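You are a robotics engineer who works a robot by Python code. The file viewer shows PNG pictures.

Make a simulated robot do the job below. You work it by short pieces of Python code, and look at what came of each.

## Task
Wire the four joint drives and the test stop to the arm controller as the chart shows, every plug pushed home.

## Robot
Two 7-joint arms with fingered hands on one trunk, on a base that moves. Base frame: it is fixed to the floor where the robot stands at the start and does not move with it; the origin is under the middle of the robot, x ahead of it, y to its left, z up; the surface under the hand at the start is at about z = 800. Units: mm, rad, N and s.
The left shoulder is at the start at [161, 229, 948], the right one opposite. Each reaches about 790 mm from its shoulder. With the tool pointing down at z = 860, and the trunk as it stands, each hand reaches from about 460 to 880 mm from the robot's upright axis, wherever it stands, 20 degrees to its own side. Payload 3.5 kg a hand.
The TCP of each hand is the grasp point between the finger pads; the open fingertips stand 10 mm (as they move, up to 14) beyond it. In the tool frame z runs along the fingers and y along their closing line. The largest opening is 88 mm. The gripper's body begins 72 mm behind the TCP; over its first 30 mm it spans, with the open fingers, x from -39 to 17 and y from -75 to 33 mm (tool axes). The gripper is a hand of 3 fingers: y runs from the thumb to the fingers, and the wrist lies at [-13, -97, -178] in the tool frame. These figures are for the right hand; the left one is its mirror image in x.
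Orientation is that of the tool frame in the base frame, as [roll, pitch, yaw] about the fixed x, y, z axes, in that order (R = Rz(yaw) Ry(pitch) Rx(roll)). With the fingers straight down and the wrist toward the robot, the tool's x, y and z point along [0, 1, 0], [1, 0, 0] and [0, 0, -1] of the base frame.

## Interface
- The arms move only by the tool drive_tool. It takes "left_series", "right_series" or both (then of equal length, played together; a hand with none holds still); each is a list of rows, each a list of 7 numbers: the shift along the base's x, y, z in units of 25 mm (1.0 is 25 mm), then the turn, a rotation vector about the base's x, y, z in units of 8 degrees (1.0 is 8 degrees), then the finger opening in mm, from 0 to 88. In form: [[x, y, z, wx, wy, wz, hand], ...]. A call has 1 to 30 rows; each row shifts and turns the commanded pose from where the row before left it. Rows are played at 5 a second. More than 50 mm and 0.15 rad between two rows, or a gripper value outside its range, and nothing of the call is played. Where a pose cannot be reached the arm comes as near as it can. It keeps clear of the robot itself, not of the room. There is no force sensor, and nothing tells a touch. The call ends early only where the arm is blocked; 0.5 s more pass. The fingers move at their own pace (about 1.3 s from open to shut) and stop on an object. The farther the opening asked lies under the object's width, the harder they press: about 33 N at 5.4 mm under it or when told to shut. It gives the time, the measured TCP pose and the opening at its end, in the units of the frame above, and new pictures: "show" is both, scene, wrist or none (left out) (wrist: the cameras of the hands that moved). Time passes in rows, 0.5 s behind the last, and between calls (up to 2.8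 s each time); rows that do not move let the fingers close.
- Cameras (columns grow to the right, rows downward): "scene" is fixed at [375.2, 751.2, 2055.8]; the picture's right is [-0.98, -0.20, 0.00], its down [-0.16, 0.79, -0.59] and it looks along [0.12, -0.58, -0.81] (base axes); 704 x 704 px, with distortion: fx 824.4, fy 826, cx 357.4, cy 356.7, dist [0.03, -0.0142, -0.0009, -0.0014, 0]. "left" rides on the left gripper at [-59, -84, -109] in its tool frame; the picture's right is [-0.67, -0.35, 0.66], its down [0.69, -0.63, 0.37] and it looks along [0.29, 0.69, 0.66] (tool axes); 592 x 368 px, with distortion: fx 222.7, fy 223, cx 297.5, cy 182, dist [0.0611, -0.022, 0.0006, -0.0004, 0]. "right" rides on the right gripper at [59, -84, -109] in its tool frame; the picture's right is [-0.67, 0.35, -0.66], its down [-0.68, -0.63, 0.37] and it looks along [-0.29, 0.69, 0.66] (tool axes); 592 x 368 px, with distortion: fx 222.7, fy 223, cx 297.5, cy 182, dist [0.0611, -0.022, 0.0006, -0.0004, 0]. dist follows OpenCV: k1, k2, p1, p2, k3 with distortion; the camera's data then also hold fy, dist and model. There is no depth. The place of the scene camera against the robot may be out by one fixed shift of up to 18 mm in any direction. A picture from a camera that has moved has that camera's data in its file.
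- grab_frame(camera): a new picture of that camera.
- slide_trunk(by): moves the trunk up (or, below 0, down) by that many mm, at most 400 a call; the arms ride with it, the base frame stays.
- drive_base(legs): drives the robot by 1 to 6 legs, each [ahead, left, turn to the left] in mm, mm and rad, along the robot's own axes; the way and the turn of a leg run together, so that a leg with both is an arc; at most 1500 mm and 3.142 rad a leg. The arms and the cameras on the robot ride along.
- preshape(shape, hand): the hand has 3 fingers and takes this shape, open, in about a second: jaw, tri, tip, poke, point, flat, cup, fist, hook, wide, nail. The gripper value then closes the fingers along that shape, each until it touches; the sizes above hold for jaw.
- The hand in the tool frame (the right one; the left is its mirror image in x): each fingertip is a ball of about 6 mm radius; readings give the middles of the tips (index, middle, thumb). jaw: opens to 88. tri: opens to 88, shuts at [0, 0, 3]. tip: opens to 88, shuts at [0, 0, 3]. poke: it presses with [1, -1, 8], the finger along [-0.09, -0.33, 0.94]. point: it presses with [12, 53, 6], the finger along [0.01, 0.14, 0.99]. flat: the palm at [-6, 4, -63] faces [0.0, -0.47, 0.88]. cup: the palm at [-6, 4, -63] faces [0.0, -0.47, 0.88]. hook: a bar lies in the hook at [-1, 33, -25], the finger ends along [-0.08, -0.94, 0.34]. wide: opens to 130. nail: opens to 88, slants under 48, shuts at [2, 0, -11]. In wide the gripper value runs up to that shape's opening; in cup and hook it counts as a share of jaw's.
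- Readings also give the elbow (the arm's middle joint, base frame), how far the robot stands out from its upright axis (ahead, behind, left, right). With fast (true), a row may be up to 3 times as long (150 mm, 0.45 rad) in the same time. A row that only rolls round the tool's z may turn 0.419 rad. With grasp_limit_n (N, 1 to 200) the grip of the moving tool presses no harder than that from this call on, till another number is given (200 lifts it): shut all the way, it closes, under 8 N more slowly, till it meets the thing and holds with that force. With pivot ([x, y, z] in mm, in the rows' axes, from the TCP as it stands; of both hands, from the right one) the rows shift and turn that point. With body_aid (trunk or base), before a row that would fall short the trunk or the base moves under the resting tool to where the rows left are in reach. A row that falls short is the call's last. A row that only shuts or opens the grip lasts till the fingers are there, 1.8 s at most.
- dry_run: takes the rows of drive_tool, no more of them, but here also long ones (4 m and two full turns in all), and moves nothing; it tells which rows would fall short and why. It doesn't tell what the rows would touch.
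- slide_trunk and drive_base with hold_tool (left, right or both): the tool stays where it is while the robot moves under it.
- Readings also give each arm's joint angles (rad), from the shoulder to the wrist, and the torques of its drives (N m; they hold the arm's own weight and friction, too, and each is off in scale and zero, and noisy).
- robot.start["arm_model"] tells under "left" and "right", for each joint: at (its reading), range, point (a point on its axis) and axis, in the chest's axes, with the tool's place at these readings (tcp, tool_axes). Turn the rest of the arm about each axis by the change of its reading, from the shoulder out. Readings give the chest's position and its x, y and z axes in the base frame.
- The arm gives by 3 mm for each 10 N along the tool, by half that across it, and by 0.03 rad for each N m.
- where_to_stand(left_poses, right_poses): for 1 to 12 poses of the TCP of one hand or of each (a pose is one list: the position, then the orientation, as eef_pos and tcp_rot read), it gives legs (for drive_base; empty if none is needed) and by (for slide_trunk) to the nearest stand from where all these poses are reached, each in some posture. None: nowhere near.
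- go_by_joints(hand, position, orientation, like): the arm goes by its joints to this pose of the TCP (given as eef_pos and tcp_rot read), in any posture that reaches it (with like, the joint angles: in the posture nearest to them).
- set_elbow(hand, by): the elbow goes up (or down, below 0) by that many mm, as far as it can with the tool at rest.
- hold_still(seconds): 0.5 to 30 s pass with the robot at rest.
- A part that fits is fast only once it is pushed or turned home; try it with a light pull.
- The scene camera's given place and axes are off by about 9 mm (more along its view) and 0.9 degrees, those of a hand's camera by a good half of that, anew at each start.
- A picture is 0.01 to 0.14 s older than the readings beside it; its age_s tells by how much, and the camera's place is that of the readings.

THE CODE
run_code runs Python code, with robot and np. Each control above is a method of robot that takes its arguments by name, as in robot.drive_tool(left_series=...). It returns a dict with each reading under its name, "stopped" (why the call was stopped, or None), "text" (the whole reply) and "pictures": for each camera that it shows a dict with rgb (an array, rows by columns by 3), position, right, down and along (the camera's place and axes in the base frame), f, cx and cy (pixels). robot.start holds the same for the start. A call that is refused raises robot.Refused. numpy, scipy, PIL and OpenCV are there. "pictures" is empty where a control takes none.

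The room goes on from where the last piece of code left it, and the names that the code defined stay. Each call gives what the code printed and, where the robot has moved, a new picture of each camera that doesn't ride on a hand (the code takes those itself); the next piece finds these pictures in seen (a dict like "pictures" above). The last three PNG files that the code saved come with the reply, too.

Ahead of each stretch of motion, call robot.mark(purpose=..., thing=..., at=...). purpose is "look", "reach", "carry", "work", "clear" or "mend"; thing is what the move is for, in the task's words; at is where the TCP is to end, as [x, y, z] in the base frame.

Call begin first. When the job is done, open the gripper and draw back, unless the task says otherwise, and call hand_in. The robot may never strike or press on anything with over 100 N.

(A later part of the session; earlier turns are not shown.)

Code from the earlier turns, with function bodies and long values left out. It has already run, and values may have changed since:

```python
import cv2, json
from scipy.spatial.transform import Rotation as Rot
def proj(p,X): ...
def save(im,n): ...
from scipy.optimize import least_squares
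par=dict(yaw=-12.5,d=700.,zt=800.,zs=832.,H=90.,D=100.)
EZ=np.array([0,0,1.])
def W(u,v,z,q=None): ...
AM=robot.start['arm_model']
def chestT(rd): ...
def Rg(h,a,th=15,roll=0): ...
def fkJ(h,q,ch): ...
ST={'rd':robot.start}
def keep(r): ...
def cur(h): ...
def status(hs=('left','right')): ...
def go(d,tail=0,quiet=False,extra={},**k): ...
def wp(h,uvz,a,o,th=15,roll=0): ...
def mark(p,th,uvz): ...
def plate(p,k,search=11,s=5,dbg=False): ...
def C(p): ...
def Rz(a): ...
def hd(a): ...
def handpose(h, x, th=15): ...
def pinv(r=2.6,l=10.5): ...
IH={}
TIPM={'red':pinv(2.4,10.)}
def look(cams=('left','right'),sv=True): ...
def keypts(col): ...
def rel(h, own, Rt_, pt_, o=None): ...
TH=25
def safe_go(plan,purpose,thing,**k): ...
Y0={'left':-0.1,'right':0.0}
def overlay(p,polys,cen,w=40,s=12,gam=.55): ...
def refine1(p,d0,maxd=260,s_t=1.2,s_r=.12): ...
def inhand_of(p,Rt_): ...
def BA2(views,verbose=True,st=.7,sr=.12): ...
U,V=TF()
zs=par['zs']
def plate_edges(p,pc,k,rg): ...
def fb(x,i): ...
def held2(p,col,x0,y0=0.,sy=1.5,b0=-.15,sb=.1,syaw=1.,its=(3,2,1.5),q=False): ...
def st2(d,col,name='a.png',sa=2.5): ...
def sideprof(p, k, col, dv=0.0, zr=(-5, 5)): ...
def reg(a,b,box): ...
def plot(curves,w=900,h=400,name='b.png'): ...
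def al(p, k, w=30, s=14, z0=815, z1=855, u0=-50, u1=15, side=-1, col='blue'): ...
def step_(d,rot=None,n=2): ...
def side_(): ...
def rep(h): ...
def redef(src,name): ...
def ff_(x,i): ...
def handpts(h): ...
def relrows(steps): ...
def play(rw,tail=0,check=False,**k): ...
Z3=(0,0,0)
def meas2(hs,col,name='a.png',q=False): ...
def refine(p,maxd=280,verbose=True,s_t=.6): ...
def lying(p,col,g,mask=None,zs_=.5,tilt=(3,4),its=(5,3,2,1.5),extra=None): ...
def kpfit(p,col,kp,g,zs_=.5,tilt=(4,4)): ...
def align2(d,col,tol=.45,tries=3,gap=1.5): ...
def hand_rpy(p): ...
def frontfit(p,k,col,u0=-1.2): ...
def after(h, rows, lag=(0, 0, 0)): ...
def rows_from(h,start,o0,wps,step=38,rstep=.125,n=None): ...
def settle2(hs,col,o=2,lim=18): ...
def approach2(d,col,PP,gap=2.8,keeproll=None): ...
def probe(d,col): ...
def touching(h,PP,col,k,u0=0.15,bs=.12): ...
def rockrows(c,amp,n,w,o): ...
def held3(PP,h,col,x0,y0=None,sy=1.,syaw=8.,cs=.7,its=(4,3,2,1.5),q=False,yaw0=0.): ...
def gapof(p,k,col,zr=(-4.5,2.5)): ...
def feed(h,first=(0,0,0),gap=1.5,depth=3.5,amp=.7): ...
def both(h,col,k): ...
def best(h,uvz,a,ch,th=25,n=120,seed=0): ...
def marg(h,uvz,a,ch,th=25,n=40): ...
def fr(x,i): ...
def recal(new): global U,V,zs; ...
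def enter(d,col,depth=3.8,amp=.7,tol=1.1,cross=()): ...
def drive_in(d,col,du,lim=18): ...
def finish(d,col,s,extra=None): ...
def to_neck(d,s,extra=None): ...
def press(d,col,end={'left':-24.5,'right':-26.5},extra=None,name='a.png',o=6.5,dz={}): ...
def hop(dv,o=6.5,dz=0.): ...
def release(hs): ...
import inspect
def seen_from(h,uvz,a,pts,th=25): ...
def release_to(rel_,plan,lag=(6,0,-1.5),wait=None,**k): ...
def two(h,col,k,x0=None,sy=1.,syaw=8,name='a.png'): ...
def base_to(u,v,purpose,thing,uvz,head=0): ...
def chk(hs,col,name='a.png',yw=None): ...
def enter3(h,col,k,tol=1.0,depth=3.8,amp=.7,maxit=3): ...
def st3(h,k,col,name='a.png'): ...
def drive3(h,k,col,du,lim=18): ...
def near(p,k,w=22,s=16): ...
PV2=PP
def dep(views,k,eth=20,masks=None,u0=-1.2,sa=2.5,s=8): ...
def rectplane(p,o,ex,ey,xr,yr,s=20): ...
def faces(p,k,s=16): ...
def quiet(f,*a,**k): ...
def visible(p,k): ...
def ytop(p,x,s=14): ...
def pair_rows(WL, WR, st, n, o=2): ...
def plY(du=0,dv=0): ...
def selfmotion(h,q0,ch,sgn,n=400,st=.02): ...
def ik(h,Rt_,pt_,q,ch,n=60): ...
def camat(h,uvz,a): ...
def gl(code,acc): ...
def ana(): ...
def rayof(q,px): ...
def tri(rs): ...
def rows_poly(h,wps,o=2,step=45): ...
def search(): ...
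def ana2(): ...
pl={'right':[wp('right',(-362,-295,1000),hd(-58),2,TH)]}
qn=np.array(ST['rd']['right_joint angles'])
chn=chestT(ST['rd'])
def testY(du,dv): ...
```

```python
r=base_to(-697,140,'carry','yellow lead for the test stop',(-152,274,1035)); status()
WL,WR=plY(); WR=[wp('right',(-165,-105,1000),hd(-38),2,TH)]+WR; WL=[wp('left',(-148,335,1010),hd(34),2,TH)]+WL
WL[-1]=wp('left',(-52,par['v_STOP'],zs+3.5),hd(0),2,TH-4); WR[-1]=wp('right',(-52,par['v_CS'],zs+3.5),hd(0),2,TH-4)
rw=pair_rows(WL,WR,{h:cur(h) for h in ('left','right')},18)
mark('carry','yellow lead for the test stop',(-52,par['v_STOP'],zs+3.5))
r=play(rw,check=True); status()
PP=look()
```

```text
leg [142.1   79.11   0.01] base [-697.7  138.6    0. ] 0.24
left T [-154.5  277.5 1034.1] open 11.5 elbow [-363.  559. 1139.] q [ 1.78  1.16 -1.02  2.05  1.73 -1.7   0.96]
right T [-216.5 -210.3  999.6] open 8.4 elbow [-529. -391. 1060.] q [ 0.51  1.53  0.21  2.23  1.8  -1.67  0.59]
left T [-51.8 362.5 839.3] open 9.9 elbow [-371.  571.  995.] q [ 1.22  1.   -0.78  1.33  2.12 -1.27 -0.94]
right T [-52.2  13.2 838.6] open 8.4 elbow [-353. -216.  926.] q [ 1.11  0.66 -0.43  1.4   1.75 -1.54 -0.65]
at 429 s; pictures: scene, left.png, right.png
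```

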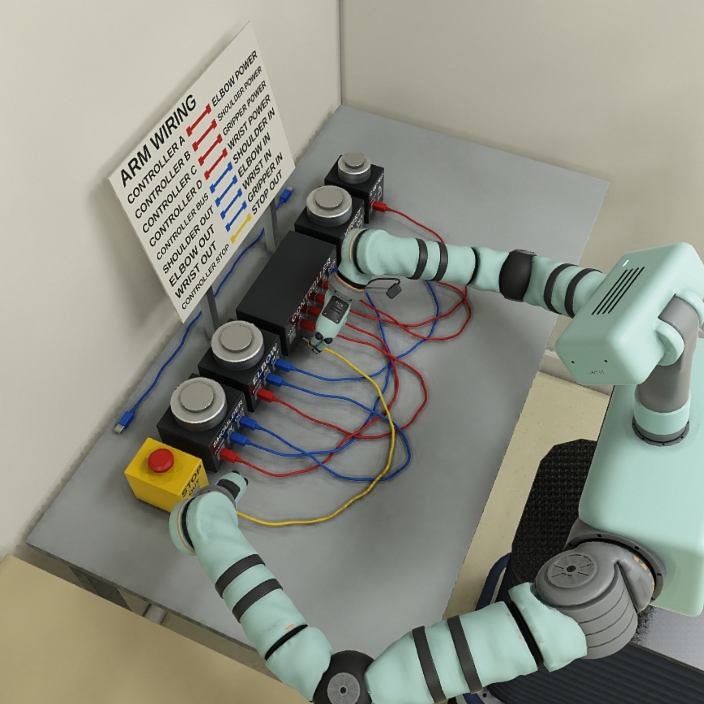

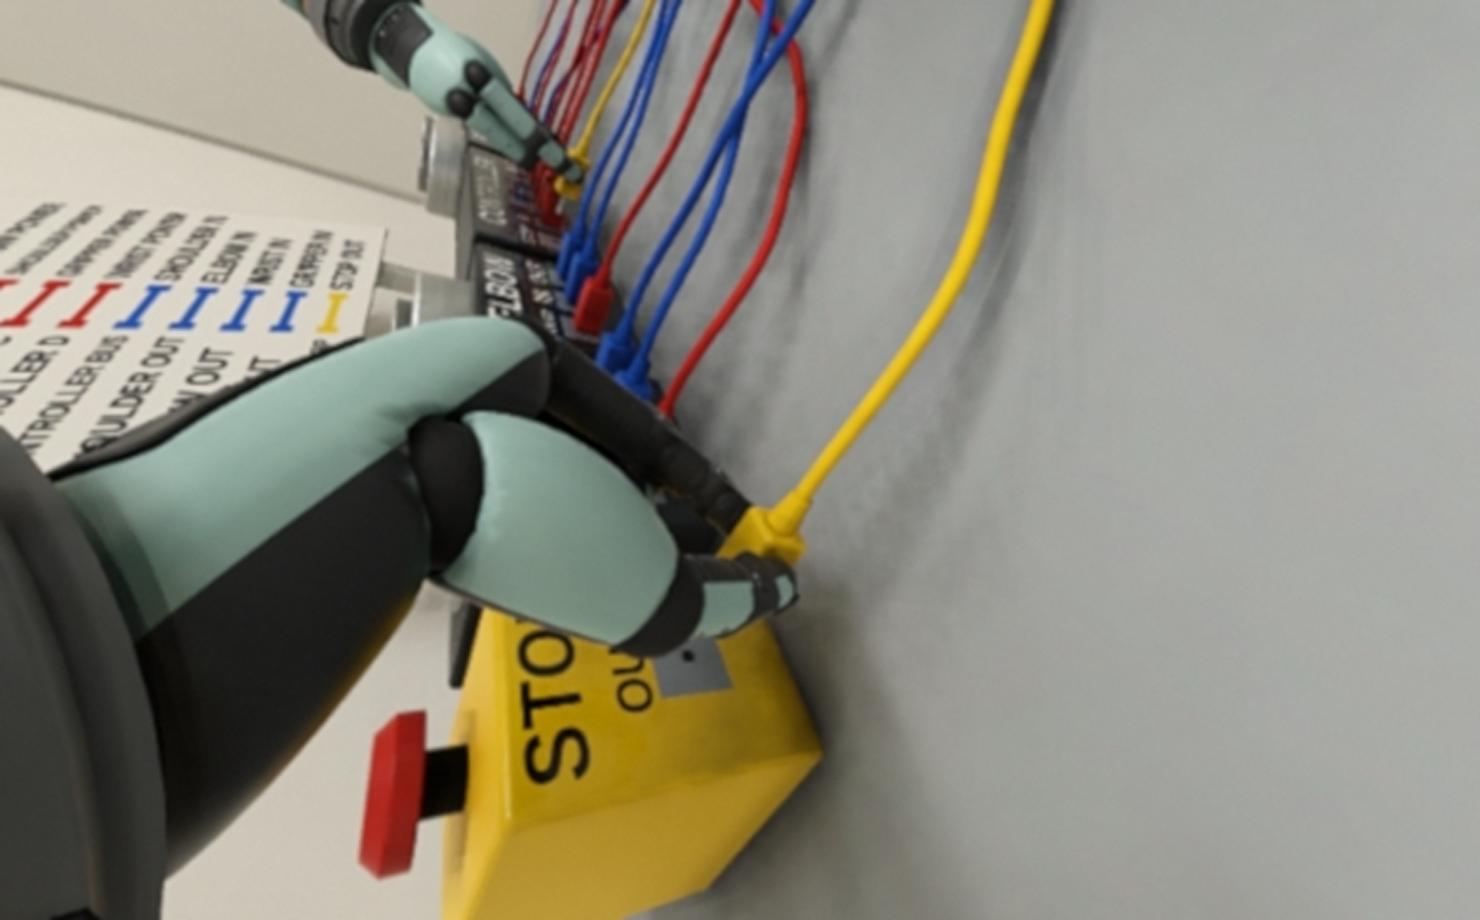

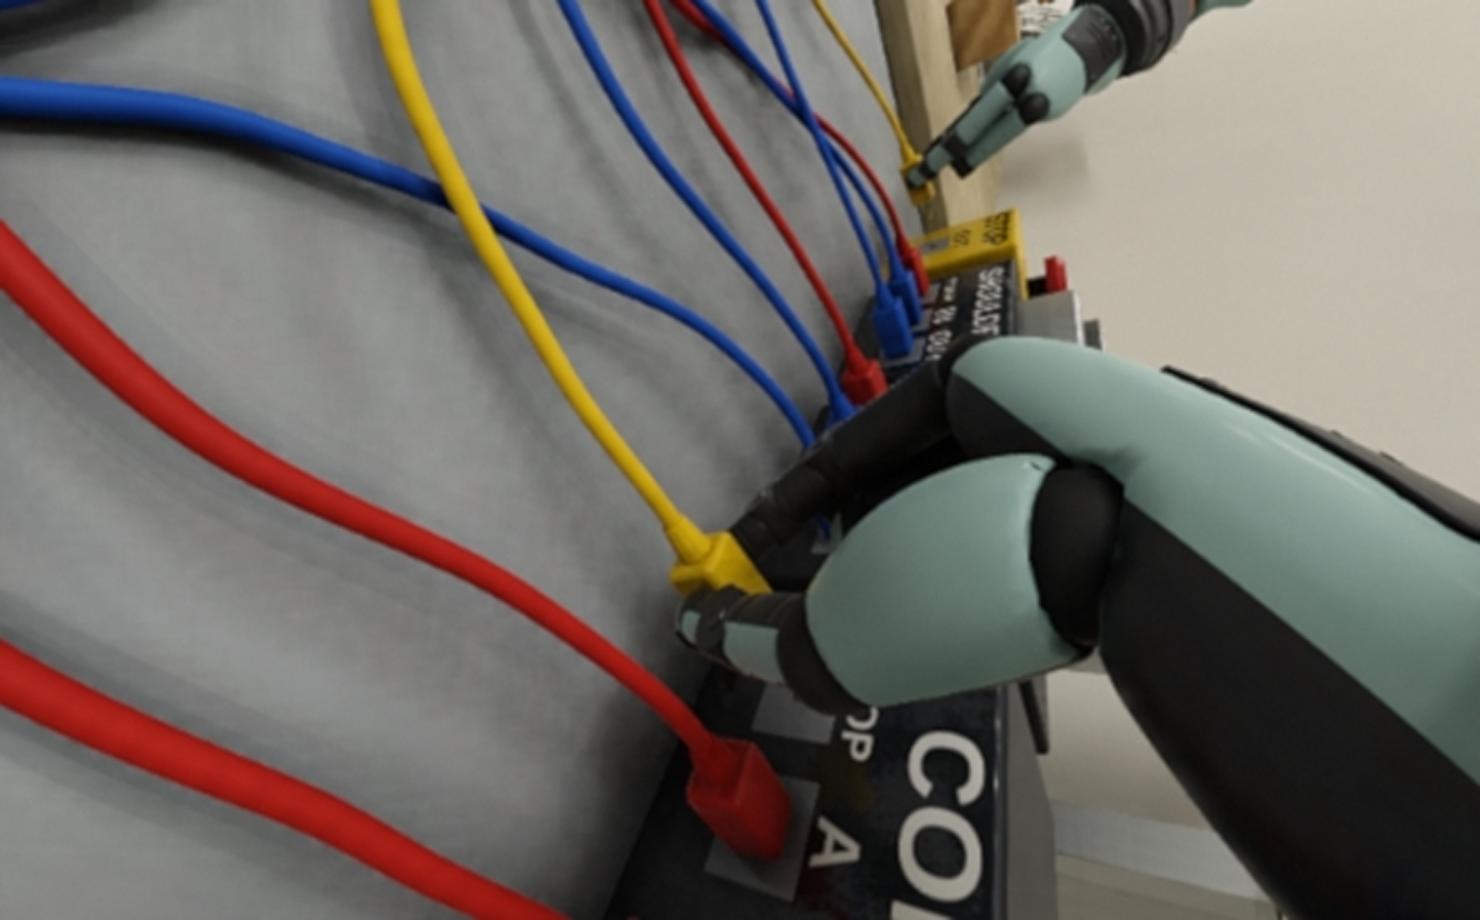

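```python
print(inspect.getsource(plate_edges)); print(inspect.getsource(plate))
for c in PP: refine(PP[c])
print(par.get('u_STOP'),{k:round(v,2) for k,v in par.items() if 'STOP' in k})
save(overlay(PP['left'],[(plate('STOP',par),(0,255,0),False),(np.array([W(0,par['v_STOP']+2.15*np.cos(t_),zs+2.15*np.sin(t_)) for t_ in np.linspace(0,6.28,20)]),(0,255,255),False)],(0,par['v_STOP'],zs),w=30,s=12),'c.png')
for h in ('left','right'):
    x,tip,ang,im=held3(PP,h,'yellow',[18.5,0,-2,0,-8,0],sy=.6,syaw=3,cs=1.2,its=(5,4,3,2,1.5)); save(im,h+'.png'); IH[h]=x[:6]
    held2(PP[h],'yellow',x[:6],y0=Y0[h],sy=.45)
```

```text
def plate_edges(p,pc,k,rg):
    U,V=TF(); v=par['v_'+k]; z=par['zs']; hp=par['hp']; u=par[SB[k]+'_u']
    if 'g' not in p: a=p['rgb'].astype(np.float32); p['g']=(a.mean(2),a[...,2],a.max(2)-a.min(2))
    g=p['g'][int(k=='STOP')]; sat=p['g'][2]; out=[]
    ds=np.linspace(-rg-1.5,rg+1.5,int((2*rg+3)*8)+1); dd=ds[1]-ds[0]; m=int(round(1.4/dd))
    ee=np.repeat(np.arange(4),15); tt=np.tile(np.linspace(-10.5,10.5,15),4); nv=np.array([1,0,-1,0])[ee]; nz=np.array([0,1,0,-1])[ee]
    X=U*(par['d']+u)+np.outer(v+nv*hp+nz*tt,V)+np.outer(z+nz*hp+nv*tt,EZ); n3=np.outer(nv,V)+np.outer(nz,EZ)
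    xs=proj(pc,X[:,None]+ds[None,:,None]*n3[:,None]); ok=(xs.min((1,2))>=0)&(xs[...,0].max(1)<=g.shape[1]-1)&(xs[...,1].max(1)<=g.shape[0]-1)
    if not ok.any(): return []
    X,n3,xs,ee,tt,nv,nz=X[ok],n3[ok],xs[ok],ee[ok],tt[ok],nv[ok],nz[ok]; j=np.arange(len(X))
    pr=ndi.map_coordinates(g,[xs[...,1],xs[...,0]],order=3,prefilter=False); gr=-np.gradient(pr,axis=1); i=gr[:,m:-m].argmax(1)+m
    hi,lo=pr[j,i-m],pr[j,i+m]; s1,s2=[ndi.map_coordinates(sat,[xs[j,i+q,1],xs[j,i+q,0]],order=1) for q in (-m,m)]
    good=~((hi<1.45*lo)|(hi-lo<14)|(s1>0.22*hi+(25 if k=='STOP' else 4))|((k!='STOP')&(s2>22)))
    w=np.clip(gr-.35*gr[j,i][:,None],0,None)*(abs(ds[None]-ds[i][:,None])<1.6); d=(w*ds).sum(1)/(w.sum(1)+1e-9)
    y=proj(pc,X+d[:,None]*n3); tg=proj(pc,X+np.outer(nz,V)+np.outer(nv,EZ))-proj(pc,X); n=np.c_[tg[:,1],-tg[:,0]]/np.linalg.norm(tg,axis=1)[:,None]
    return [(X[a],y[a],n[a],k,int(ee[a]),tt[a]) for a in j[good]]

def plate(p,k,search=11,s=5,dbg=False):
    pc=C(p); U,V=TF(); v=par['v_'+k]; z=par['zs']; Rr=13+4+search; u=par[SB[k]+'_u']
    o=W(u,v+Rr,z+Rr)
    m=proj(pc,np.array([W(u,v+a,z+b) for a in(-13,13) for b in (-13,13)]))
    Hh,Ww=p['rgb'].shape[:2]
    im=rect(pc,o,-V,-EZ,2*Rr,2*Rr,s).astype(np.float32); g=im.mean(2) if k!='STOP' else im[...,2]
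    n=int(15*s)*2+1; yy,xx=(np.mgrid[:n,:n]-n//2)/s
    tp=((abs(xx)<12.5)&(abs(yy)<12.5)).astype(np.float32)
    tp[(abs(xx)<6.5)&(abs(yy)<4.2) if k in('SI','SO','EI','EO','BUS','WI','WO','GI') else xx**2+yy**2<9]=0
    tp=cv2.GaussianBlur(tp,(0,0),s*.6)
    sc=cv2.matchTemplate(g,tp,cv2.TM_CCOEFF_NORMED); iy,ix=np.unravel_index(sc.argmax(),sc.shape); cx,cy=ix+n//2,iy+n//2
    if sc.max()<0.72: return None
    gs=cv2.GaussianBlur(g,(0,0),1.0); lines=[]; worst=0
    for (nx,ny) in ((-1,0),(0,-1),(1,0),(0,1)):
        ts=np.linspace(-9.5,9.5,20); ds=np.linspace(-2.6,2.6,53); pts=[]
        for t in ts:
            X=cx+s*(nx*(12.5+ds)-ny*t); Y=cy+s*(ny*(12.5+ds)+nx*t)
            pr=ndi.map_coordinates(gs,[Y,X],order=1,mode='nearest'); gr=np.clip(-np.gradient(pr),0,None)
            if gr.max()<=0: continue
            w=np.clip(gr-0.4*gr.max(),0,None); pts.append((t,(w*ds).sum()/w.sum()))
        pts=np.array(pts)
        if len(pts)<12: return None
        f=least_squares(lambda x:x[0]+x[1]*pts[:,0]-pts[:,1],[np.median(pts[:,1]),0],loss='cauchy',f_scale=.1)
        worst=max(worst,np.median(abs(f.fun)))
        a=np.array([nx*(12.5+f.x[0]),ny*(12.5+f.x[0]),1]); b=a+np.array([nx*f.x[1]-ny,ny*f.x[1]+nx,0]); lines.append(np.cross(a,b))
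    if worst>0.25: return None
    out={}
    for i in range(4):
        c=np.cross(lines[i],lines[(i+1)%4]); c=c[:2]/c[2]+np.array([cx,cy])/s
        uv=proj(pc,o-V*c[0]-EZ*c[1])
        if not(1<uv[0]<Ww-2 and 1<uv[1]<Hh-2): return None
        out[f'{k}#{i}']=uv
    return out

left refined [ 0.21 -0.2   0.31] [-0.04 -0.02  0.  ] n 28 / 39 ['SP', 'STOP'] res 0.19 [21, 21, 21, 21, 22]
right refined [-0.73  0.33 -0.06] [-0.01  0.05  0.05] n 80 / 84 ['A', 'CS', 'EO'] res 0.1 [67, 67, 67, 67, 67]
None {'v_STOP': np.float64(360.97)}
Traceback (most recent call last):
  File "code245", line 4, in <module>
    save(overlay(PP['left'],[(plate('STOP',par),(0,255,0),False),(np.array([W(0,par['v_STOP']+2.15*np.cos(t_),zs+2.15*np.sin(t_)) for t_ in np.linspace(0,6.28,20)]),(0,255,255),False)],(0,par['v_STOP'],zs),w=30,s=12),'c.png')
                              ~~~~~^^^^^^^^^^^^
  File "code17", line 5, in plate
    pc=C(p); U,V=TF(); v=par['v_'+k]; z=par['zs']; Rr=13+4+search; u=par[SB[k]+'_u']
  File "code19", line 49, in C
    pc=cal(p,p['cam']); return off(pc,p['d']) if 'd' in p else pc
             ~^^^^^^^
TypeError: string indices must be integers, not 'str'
at 429 s; pictures: none, as the robot has not moved
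```

```python
def plateview(p,k,s=20):
    im=rectplane(p,W(0,par['v_'+k],zs),-V,-EZ,(-20,20),(-20,20),s); c=20*s; hp=par['hp']
    cv2.rectangle(im,(int(c-hp*s),int(c-hp*s)),(int(c+hp*s),int(c+hp*s)),(0,255,0),1); cv2.circle(im,(c,c),int(2.15*s),(0,255,255),1); return im
print({k:round(float(v),2) for k,v in par.items() if k.endswith('_u')},par['hp'])
save(np.hstack([plateview(PP['left'],'STOP',16),plateview(PV2['left'],'STOP',16),plateview(PP['right'],'CS',16)]),'c.png')
for h in ('left','right'):
    x,tip,ang,im=held3(PP,h,'yellow',[18.5,0,-2,0,-8,0],sy=.6,syaw=3,cs=1.2,its=(5,4,3,2,1.5)); save(im,h+'.png'); IH[h]=x[:6]
    held2(PP[h],'yellow',x[:6],y0=Y0[h],sy=.45)
```

```text
{'st_u': -0.02, 'sh_u': -0.02, 'el_u': 0.04, 'co_u': 0.04, 'wr_u': -0.04, 'gr_u': 0.01} 12.07035565754627
left held3 [ 19.58  -1.02  -1.71  -0.48 -10.01  -1.61  -0.17  -0.19  -0.32   0.13  -0.19] sd [0.47 0.59 0.49 2.05 0.84 0.95] res 0.2 [46, 17] | y -0.47 tip [-18.91 362.09 836.98] rpy [-0.6 -5.8 -1.6]
left held [ 19.51  -0.51  -1.22   0.27 -11.28  -0.28  -0.2 ] sd [0.44 0.52 0.52 2.04 1.11 0.94 0.08] res 0.16 47 | tip [-18.98 362.92 837.77] rpy [ 0.2 -7.1 -0.3]
right held3 [19.14  1.67 -2.05 -1.67 -8.59  2.15 -0.22 -0.05 -1.03 -0.28  1.32] sd [0.5  0.58 0.52 1.95 0.86 0.86] res 0.35 [45, 17] | y 0.95 tip [-21.2   15.07 836.14] rpy [-1.4 -4.7  2.1]
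right held [ 18.38   0.32  -0.71  -1.6  -10.56   0.26  -0.27] sd [0.46 0.52 0.52 1.94 1.16 0.93 0.08] res 0.16 47 | tip [-21.9   13.27 837.99] rpy [-1.4 -6.6  0.2]
at 429 s; pictures: c.png, left.png, right.png
```

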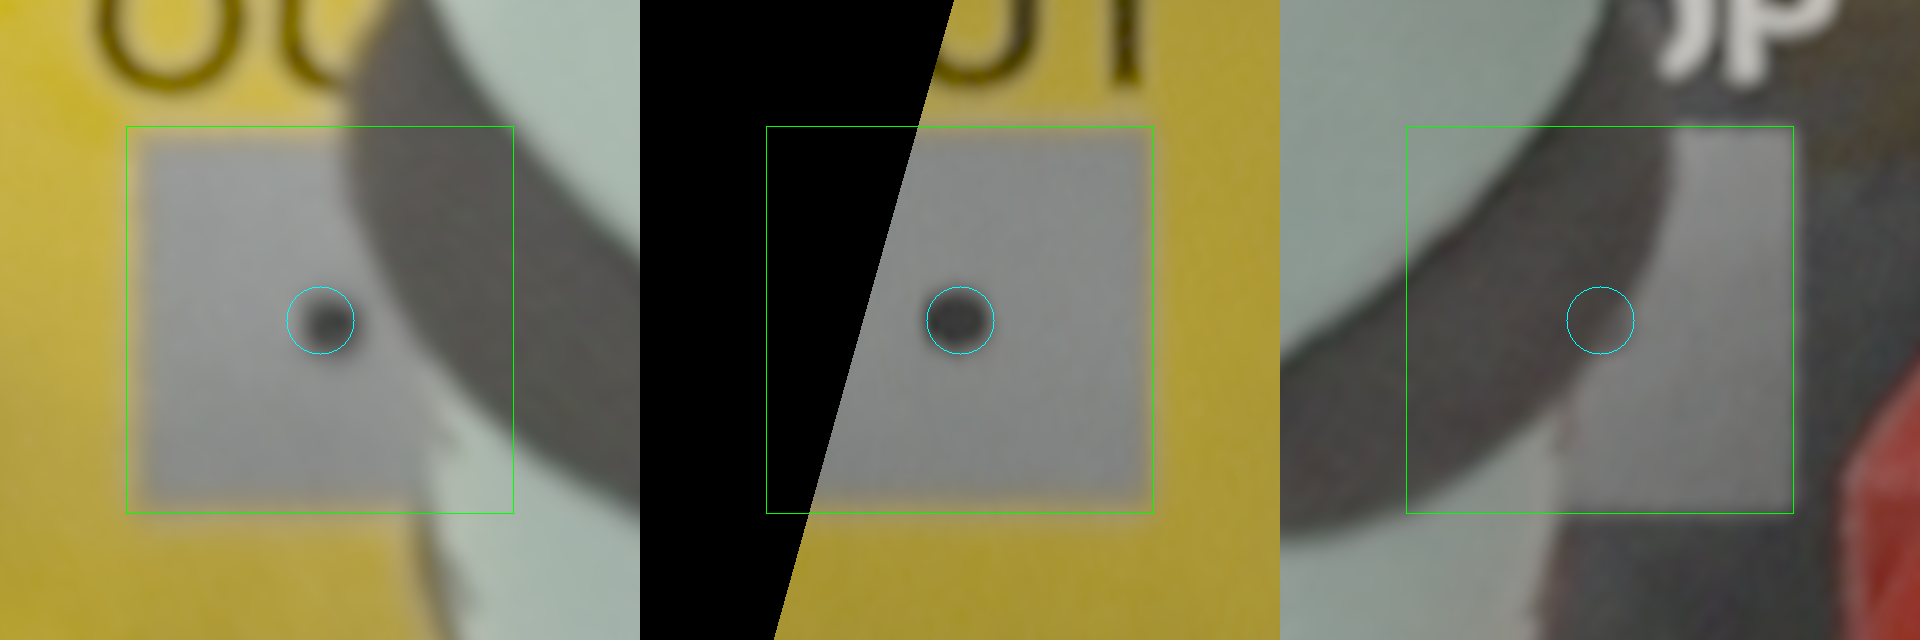

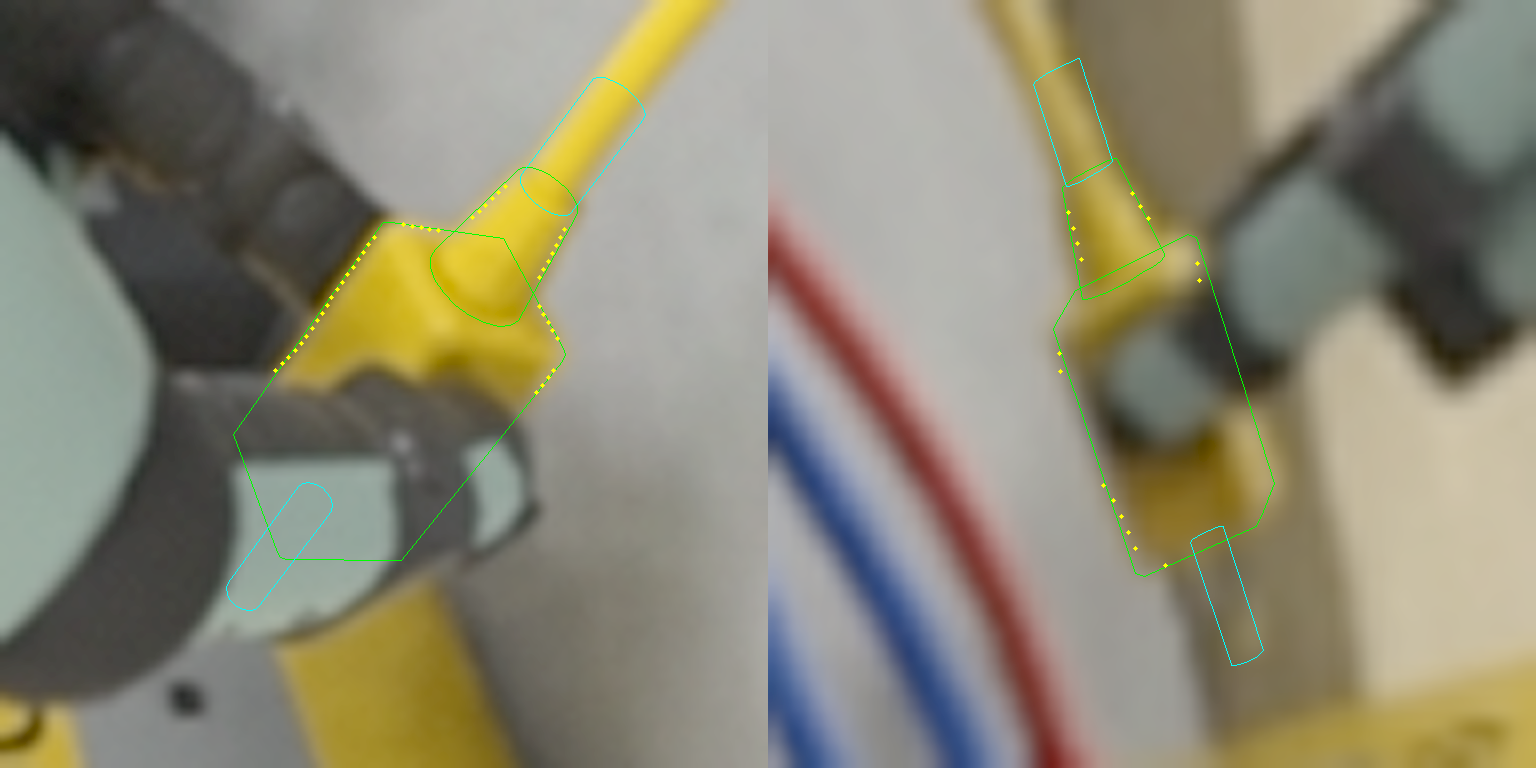

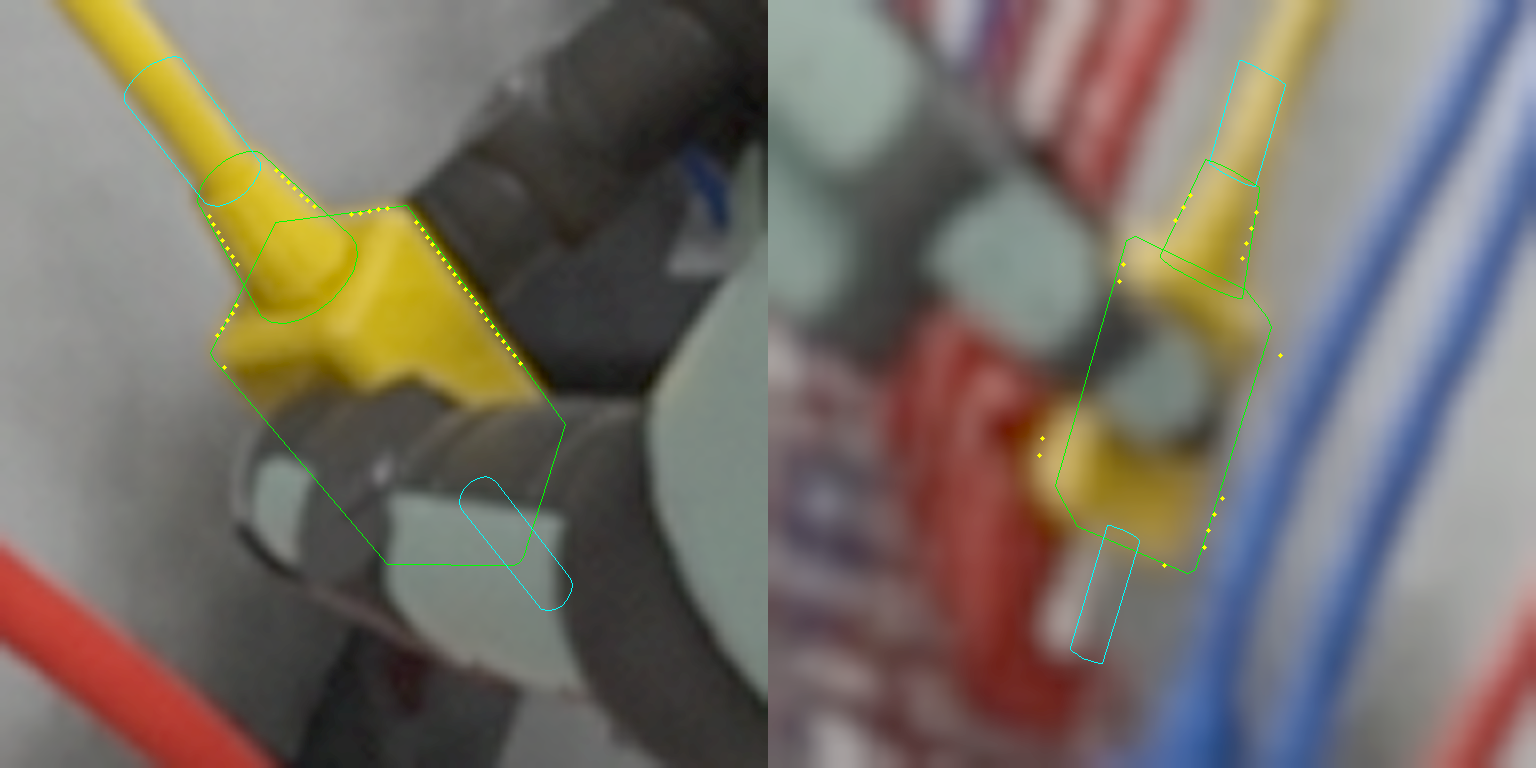

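```python
def chroma(p,col):
    a=p['rgb'].astype(np.float32); r,g,b=a[...,0],a[...,1],a[...,2]
    return {'red':lambda:r-(g+b)/2,'blue':lambda:b-r,'yellow':lambda:np.minimum(r,g)-b}[col](), a.sum(2)/3
def holepos(p,k,s=10):
    im=rectplane(p,W(0,par['v_'+k],zs),V,EZ,(-5,5),(-5,5),s).astype(float).mean(2); bg=np.median(im); w=np.clip(bg-im-.35*(bg-im.min()),0,None)
    yy,xx=np.mgrid[:im.shape[0],:im.shape[1]]/s-5; w*=(np.hypot(xx,yy)<4); return (w*xx).sum()/w.sum(),(w*yy).sum()/w.sum()
def edgeoffs(p,k):
    pc=C(p); E=plate_edges(p,pc,k,1.8); out={}
    for X,y,n,_,ee,tt in E:
        nv=[1,0,-1,0][ee]; nz=[0,1,0,-1][ee]; g=(proj(pc,X+nv*V+nz*EZ)-proj(pc,X))@n; out.setdefault(ee,[]).append(((y-proj(pc,X))@n)/g)
    return {e:(round(float(np.median(v)),2),len(v)) for e,v in out.items()}
for q in (PP['left'],PV2['left']): print('hole dv,dz',np.round(holepos(q,'STOP'),2),'edges outward (0 left,1 top,2 right,3 bottom)',edgeoffs(q,'STOP'))
```

```text
hole dv,dz [-0.74 -0.39] edges outward (0 left,1 top,2 right,3 bottom) {0: (-0.01, 13), 1: (0.14, 4), 2: (-1.13, 4), 3: (0.61, 5)}
hole dv,dz [ 0.32 -0.03] edges outward (0 left,1 top,2 right,3 bottom) {1: (0.39, 6), 2: (0.02, 15), 3: (0.15, 12)}
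            if a<ETH[0] or b>(0.4*a+8 if col!='blue' else 0.45*a+14) or a-b<ETH[0]*.66: continue
            w=np.clip(gr-0.35*gr[k],0,None)*(abs(ds-ds[k])<2); out.append((i,j,t,n,x+n*(w*ds).sum()/w.sum()))
    return out
at 429 s; pictures: none, as the robot has not moved
```

```python
src=inspect.getsource(plate_edges).replace("hp=par['hp'];","hp=par['hp']+(.45 if k=='STOP' else 0);")
redef(src,'plate_edges')
PP=look(sv=False)
for c in PP: refine(PP[c])
print('hole',np.round(holepos(PP['left'],'STOP'),2),edgeoffs(PP['left'],'STOP'))
for h in ('left','right'):
    x,tip,ang,im=held3(PP,h,'yellow',IH[h],sy=.6,syaw=3,cs=1.2,its=(4,3,2,1.5)); save(im,h+'.png')
    x2,tip2,ang2,_=held2(PP[h],'yellow',x[:6],y0=Y0[h],sy=.45); IH[h]=(x[:6]+x2[:6])/2
```

```text
left refined [0.26 0.14 0.48] [-0.02 -0.03  0.01] n 33 / 38 ['SP', 'STOP'] res 0.12 [25, 26, 26, 26, 27]
right refined [-0.72  0.34 -0.07] [-0.01  0.05  0.05] n 80 / 84 ['A', 'CS', 'EO'] res 0.11 [66, 66, 66, 66, 66]
hole [-0.3 -0.2] {0: (-0.02, 14), 1: (-0.14, 4), 2: (-1.07, 5), 3: (0.02, 10)}
left held3 [ 19.68  -0.95  -1.59  -0.57 -10.47  -1.19  -0.2   -0.19  -0.25   0.07  -0.32] sd [0.47 0.57 0.48 2.06 0.78 0.9 ] res 0.2 [45, 16] | y -0.55 tip [-18.73 362.66 837.34] rpy [-0.6 -6.3 -1.2]
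left held [ 19.6   -0.56  -1.27   0.13 -11.25  -0.25  -0.22] sd [0.44 0.52 0.52 2.04 1.11 0.95 0.08] res 0.18 47 | tip [-18.81 363.27 837.84] rpy [ 0.1 -7.1 -0.2]
right held3 [ 18.96   0.24  -0.43  -0.89 -12.8   -1.62  -0.28  -0.16  -0.78  -0.08   0.41] sd [0.48 0.56 0.52 2.25 0.94 0.9 ] res 0.18 [49, 13] | y 0.78 tip [-21.38  12.76 838.74] rpy [-0.8 -8.9 -1.6]
right held [ 18.44   0.25  -0.65  -1.27 -10.76  -0.01  -0.29] sd [0.46 0.52 0.52 1.95 1.16 0.93 0.09] res 0.18 47 | tip [-21.84  13.14 838.08] rpy [-1.1 -6.8 -0. ]
at 429 s; pictures: left.png, right.png
```

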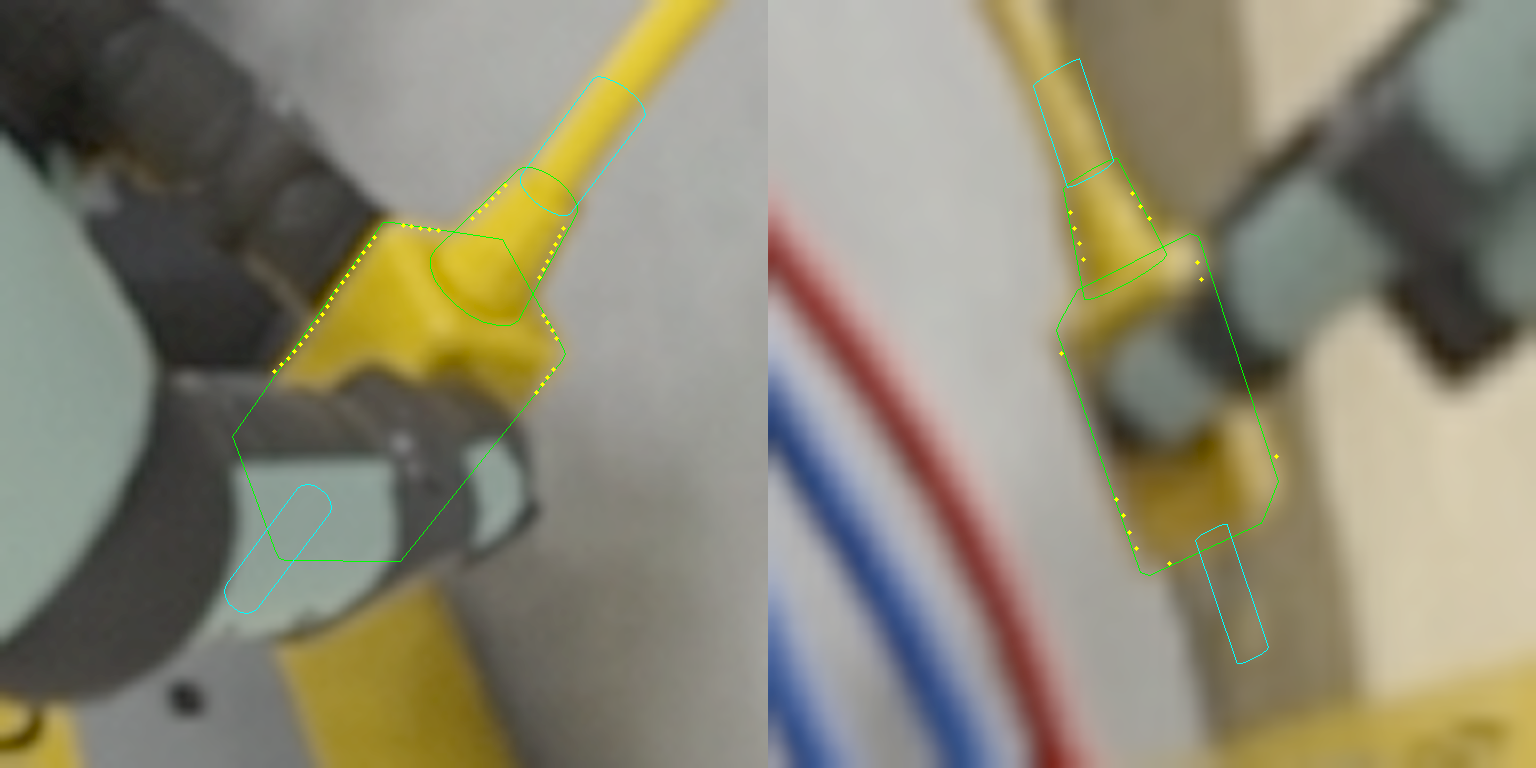

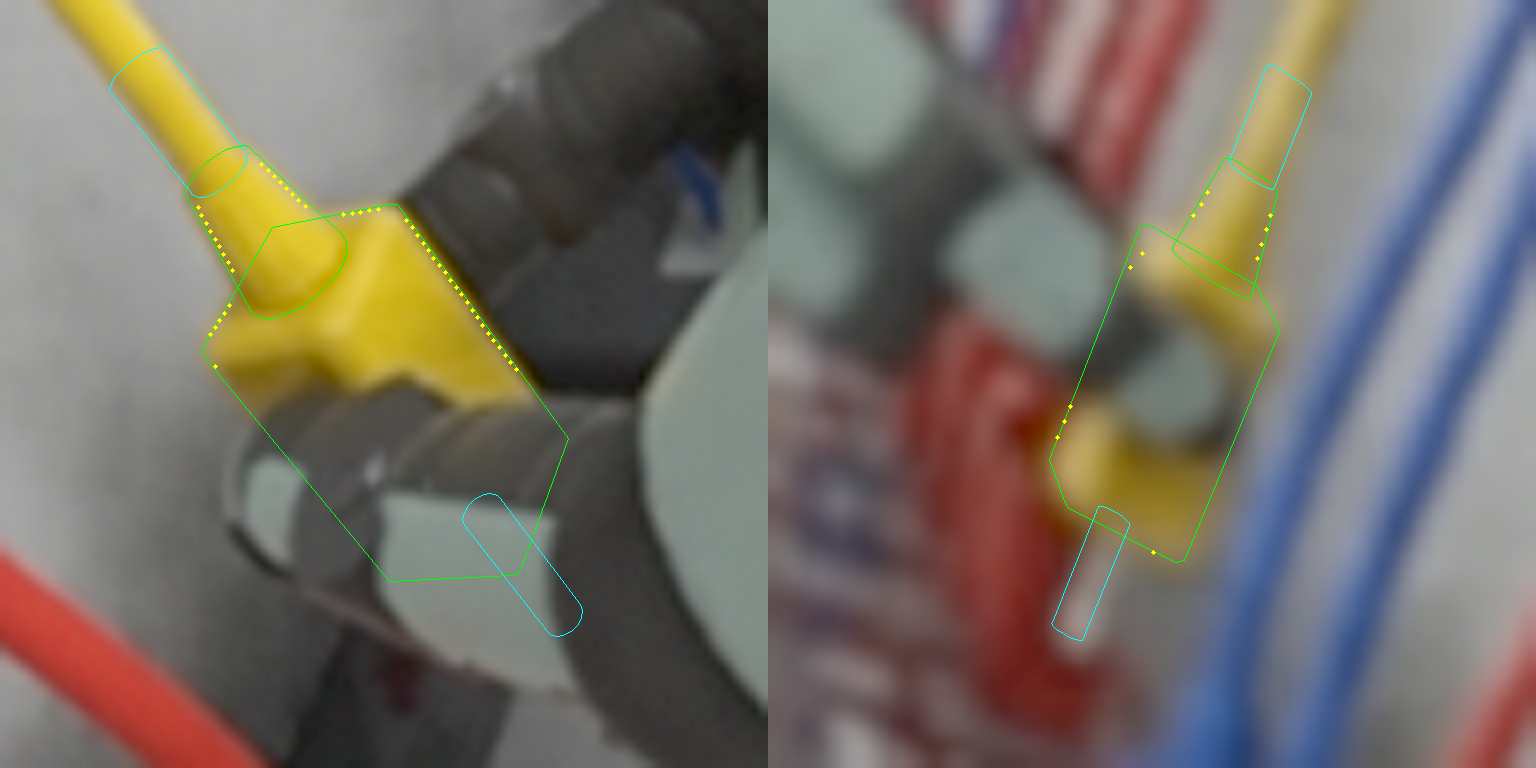

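```python
TIPM['yellow']=pinv(1.75,14)
IH['right']=np.array([18.5,.25,-.62,-1.2,-11.1,-.2]); IH['left']=np.array([19.6,-.7,-1.4,-.2,-10.9,-.6])
def target2(h,x,col,k,gap,pitch=0.):
    x=np.array(x); Rp,tp=handpose(h,x,TH); Rw=Rz(par['yaw'])@Rot.from_euler('xy',[x[3] if col!='blue' else 0,pitch],degrees=True).as_matrix()
    R=Rw@Rp.T; return R,W(-gap,par['v_'+k],par['zs'])-Rw@np.array(keypts(col)['tip'])-R@tp
D={'left':'STOP','right':'CS'}
mark('work','yellow plugs into STOP OUT and controller STOP',(-37,par['v_STOP'],zs+3))
go({h:[rel(h,PP[h],*target2(h,IH[h],'yellow',k,4.2,-1.5))] for h,k in D.items()},step=5,rstep=.04,tail=1,quiet=True)
PP=look(sv=False)
for c in PP: refine(PP[c])
ims=[]
for h,k in D.items():
    x2,tip2,ang2,im=held2(PP[h],'yellow',IH[h],y0=Y0[h],sy=.45); ims.append(im); print('    ',(tip2-[0,par['v_'+k],zs]).round(2),ST['rd'][h+'_fingertips'])
save(np.hstack(ims),'a.png'); save(plateview(PP['left'],'STOP',16),'c.png')
```

```text
left refined [0.82 0.36 0.66] [-0.04 -0.07  0.07] n 27 / 35 ['SO', 'STOP'] res 0.15 [20, 20, 20, 20, 20]
right refined [-0.24  0.73 -0.68] [-0.01  0.05  0.01] n 73 / 75 ['A', 'CS', 'EO', 'EP'] res 0.06 [62, 62, 62, 62, 62]
left held [ 19.53  -0.51  -1.08  -0.28 -11.84  -0.19  -0.21] sd [0.44 0.52 0.52 2.08 1.11 0.94 0.08] res 0.15 46 | tip [ -4.05 361.76 836.49] rpy [-0.1 -2.7  0.5]
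     [-4.05  0.79  1.2 ] [[-0.2, 10.0, 3.0], [7.1, -2.4, -48.7], [0.3, -10.8, 2.1]]
right held [ 18.31   0.28  -0.41  -0.63 -11.48   0.03  -0.29] sd [0.46 0.51 0.52 1.82 1.15 0.93 0.08] res 0.15 49 | tip [ -2.82  15.8  836.7 ] rpy [-0.7 -2.   0.2]
     [-2.82  0.28  1.41] [[0.0, 10.7, 2.7], [-6.5, -2.4, -48.8], [1.0, -9.7, 3.6]]
at 430 s; pictures: scene, a.png, c.png
```

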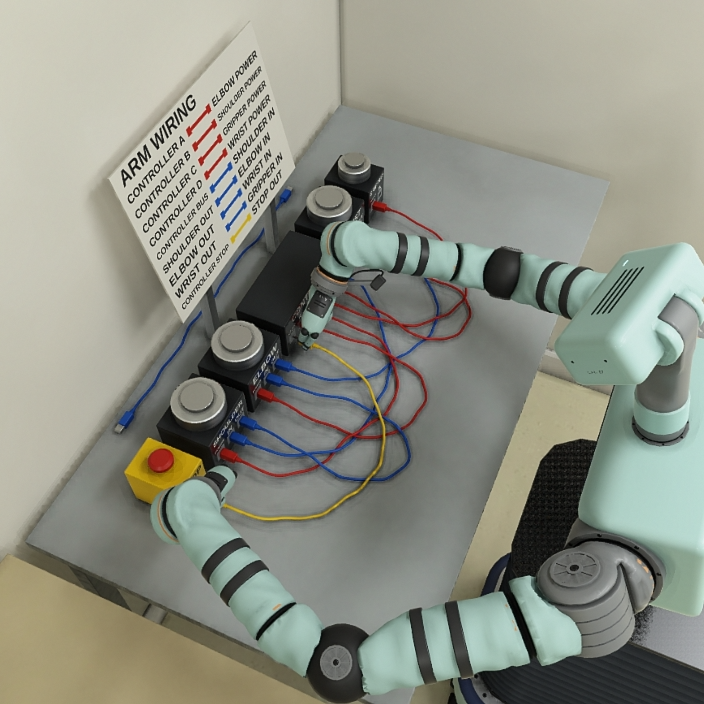

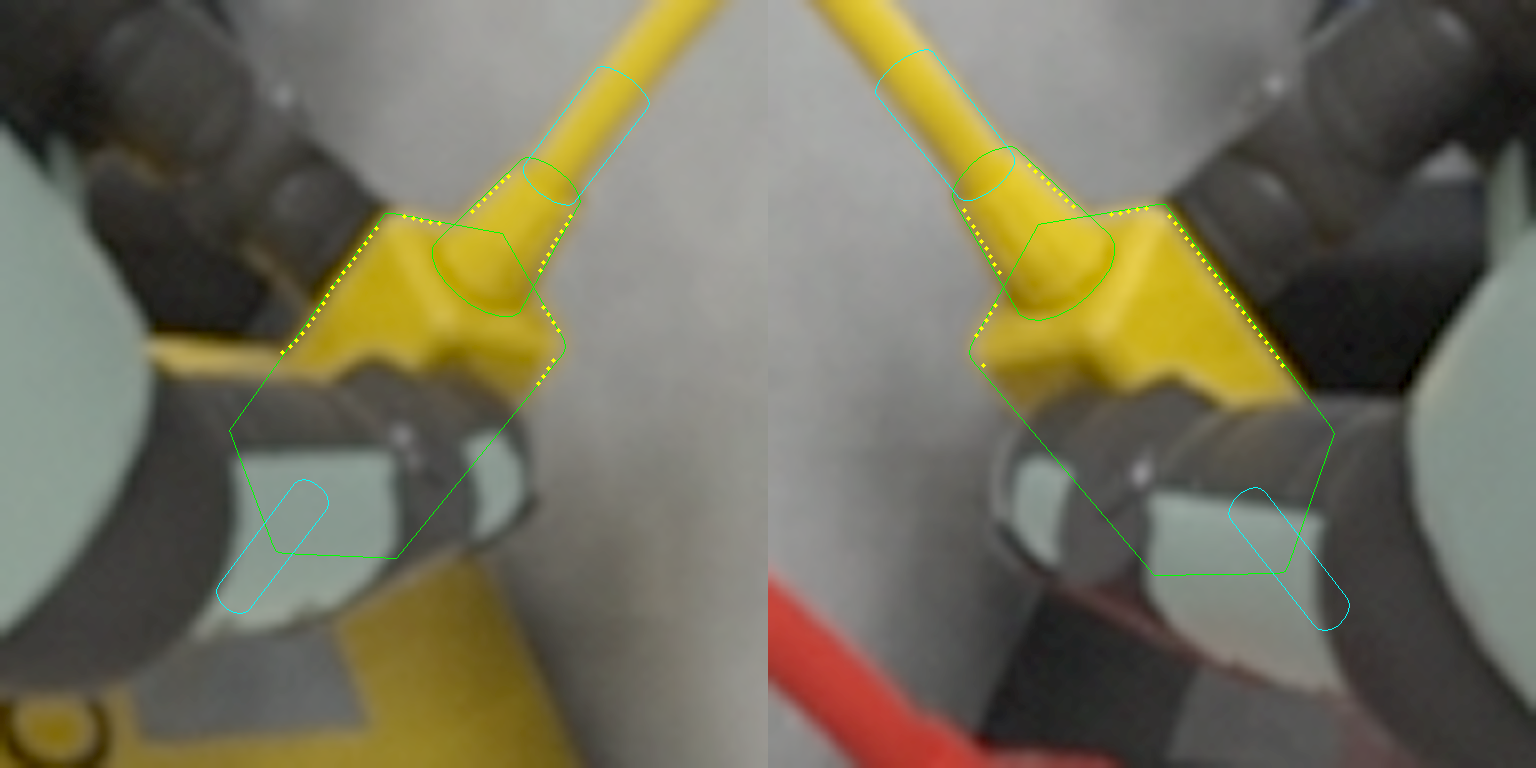

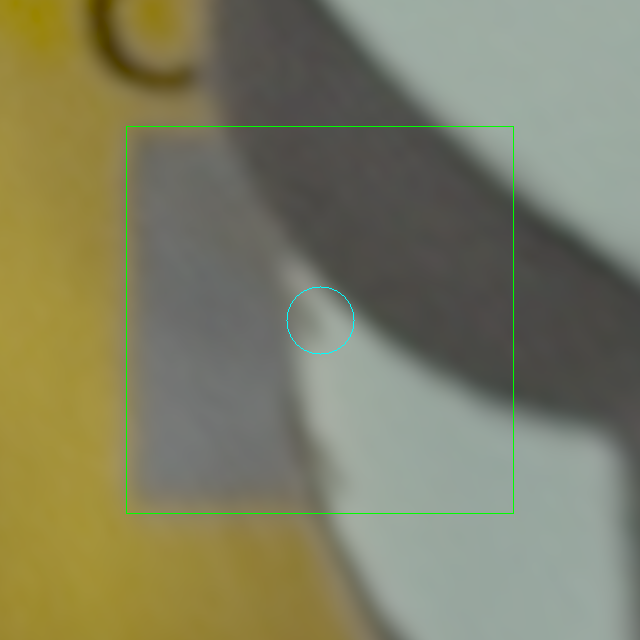

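```python
play({'left':relrows([((1.0,-.7,-1.0),Z3,2,2)]),'right':relrows([((-.2,-.2,-1.2),Z3,2,2)])},tail=1)
o=enter(D,'yellow',tol=.9,depth=4.2)
```

```text
left STOP tip [-2.91 -0.77  0.76] rpy [ 0.2 -2.7  0.3] in hand [ 19.5  -0.5  -1.    0.1 -12.   -0.2] plates 33 tips [-0.2, 10.0, 3.0] [0.3, -10.8, 2.1] 
    right CS tip [-3.14  0.68 -0.38] rpy [-0.8 -2.   0.1] in hand [ 18.3   0.3  -0.4  -0.7 -11.4   0. ] plates 66 tips [0.0, 10.7, 2.7] [1.0, -9.7, 3.6] 
    left STOP tip [-2.84 -0.25  0.17] rpy [ 0.  -2.8  0.5] in hand [ 19.5  -0.5  -1.   -0.2 -12.   -0.2] plates 32 tips [-0.2, 10.0, 3.0] [0.3, -10.8, 2.1] 
    right CS tip [-3.2   0.67 -0.26] rpy [-0.6 -2.   0.1] in hand [ 18.3   0.3  -0.4  -0.5 -11.4   0. ] plates 67 tips [0.0, 10.7, 2.7] [1.0, -9.7, 3.6] 
    left STOP tip [ 2.56 -0.61  0.54] rpy [ 0.2 -2.8 -0.8] F [ 2.   0.2 -0.3] in hand [ 19.   -0.8  -1.    0.2 -12.   -1.4  -0.2] tips [-0.2, 10.0, 3.0] [-0.3, -10.6, 2.1]
    right CS tip [ 2.34  0.63 -0.05] rpy [ 0.3 -3.1  0.2] F [ 5.   0.2 -0.6] in hand [ 17.5   0.5  -0.5   0.4 -12.6   0.   -0.3] tips [0.0, 10.7, 2.7] [1.0, -9.7, 3.6]
at 434 s; pictures: scene, a.png
```

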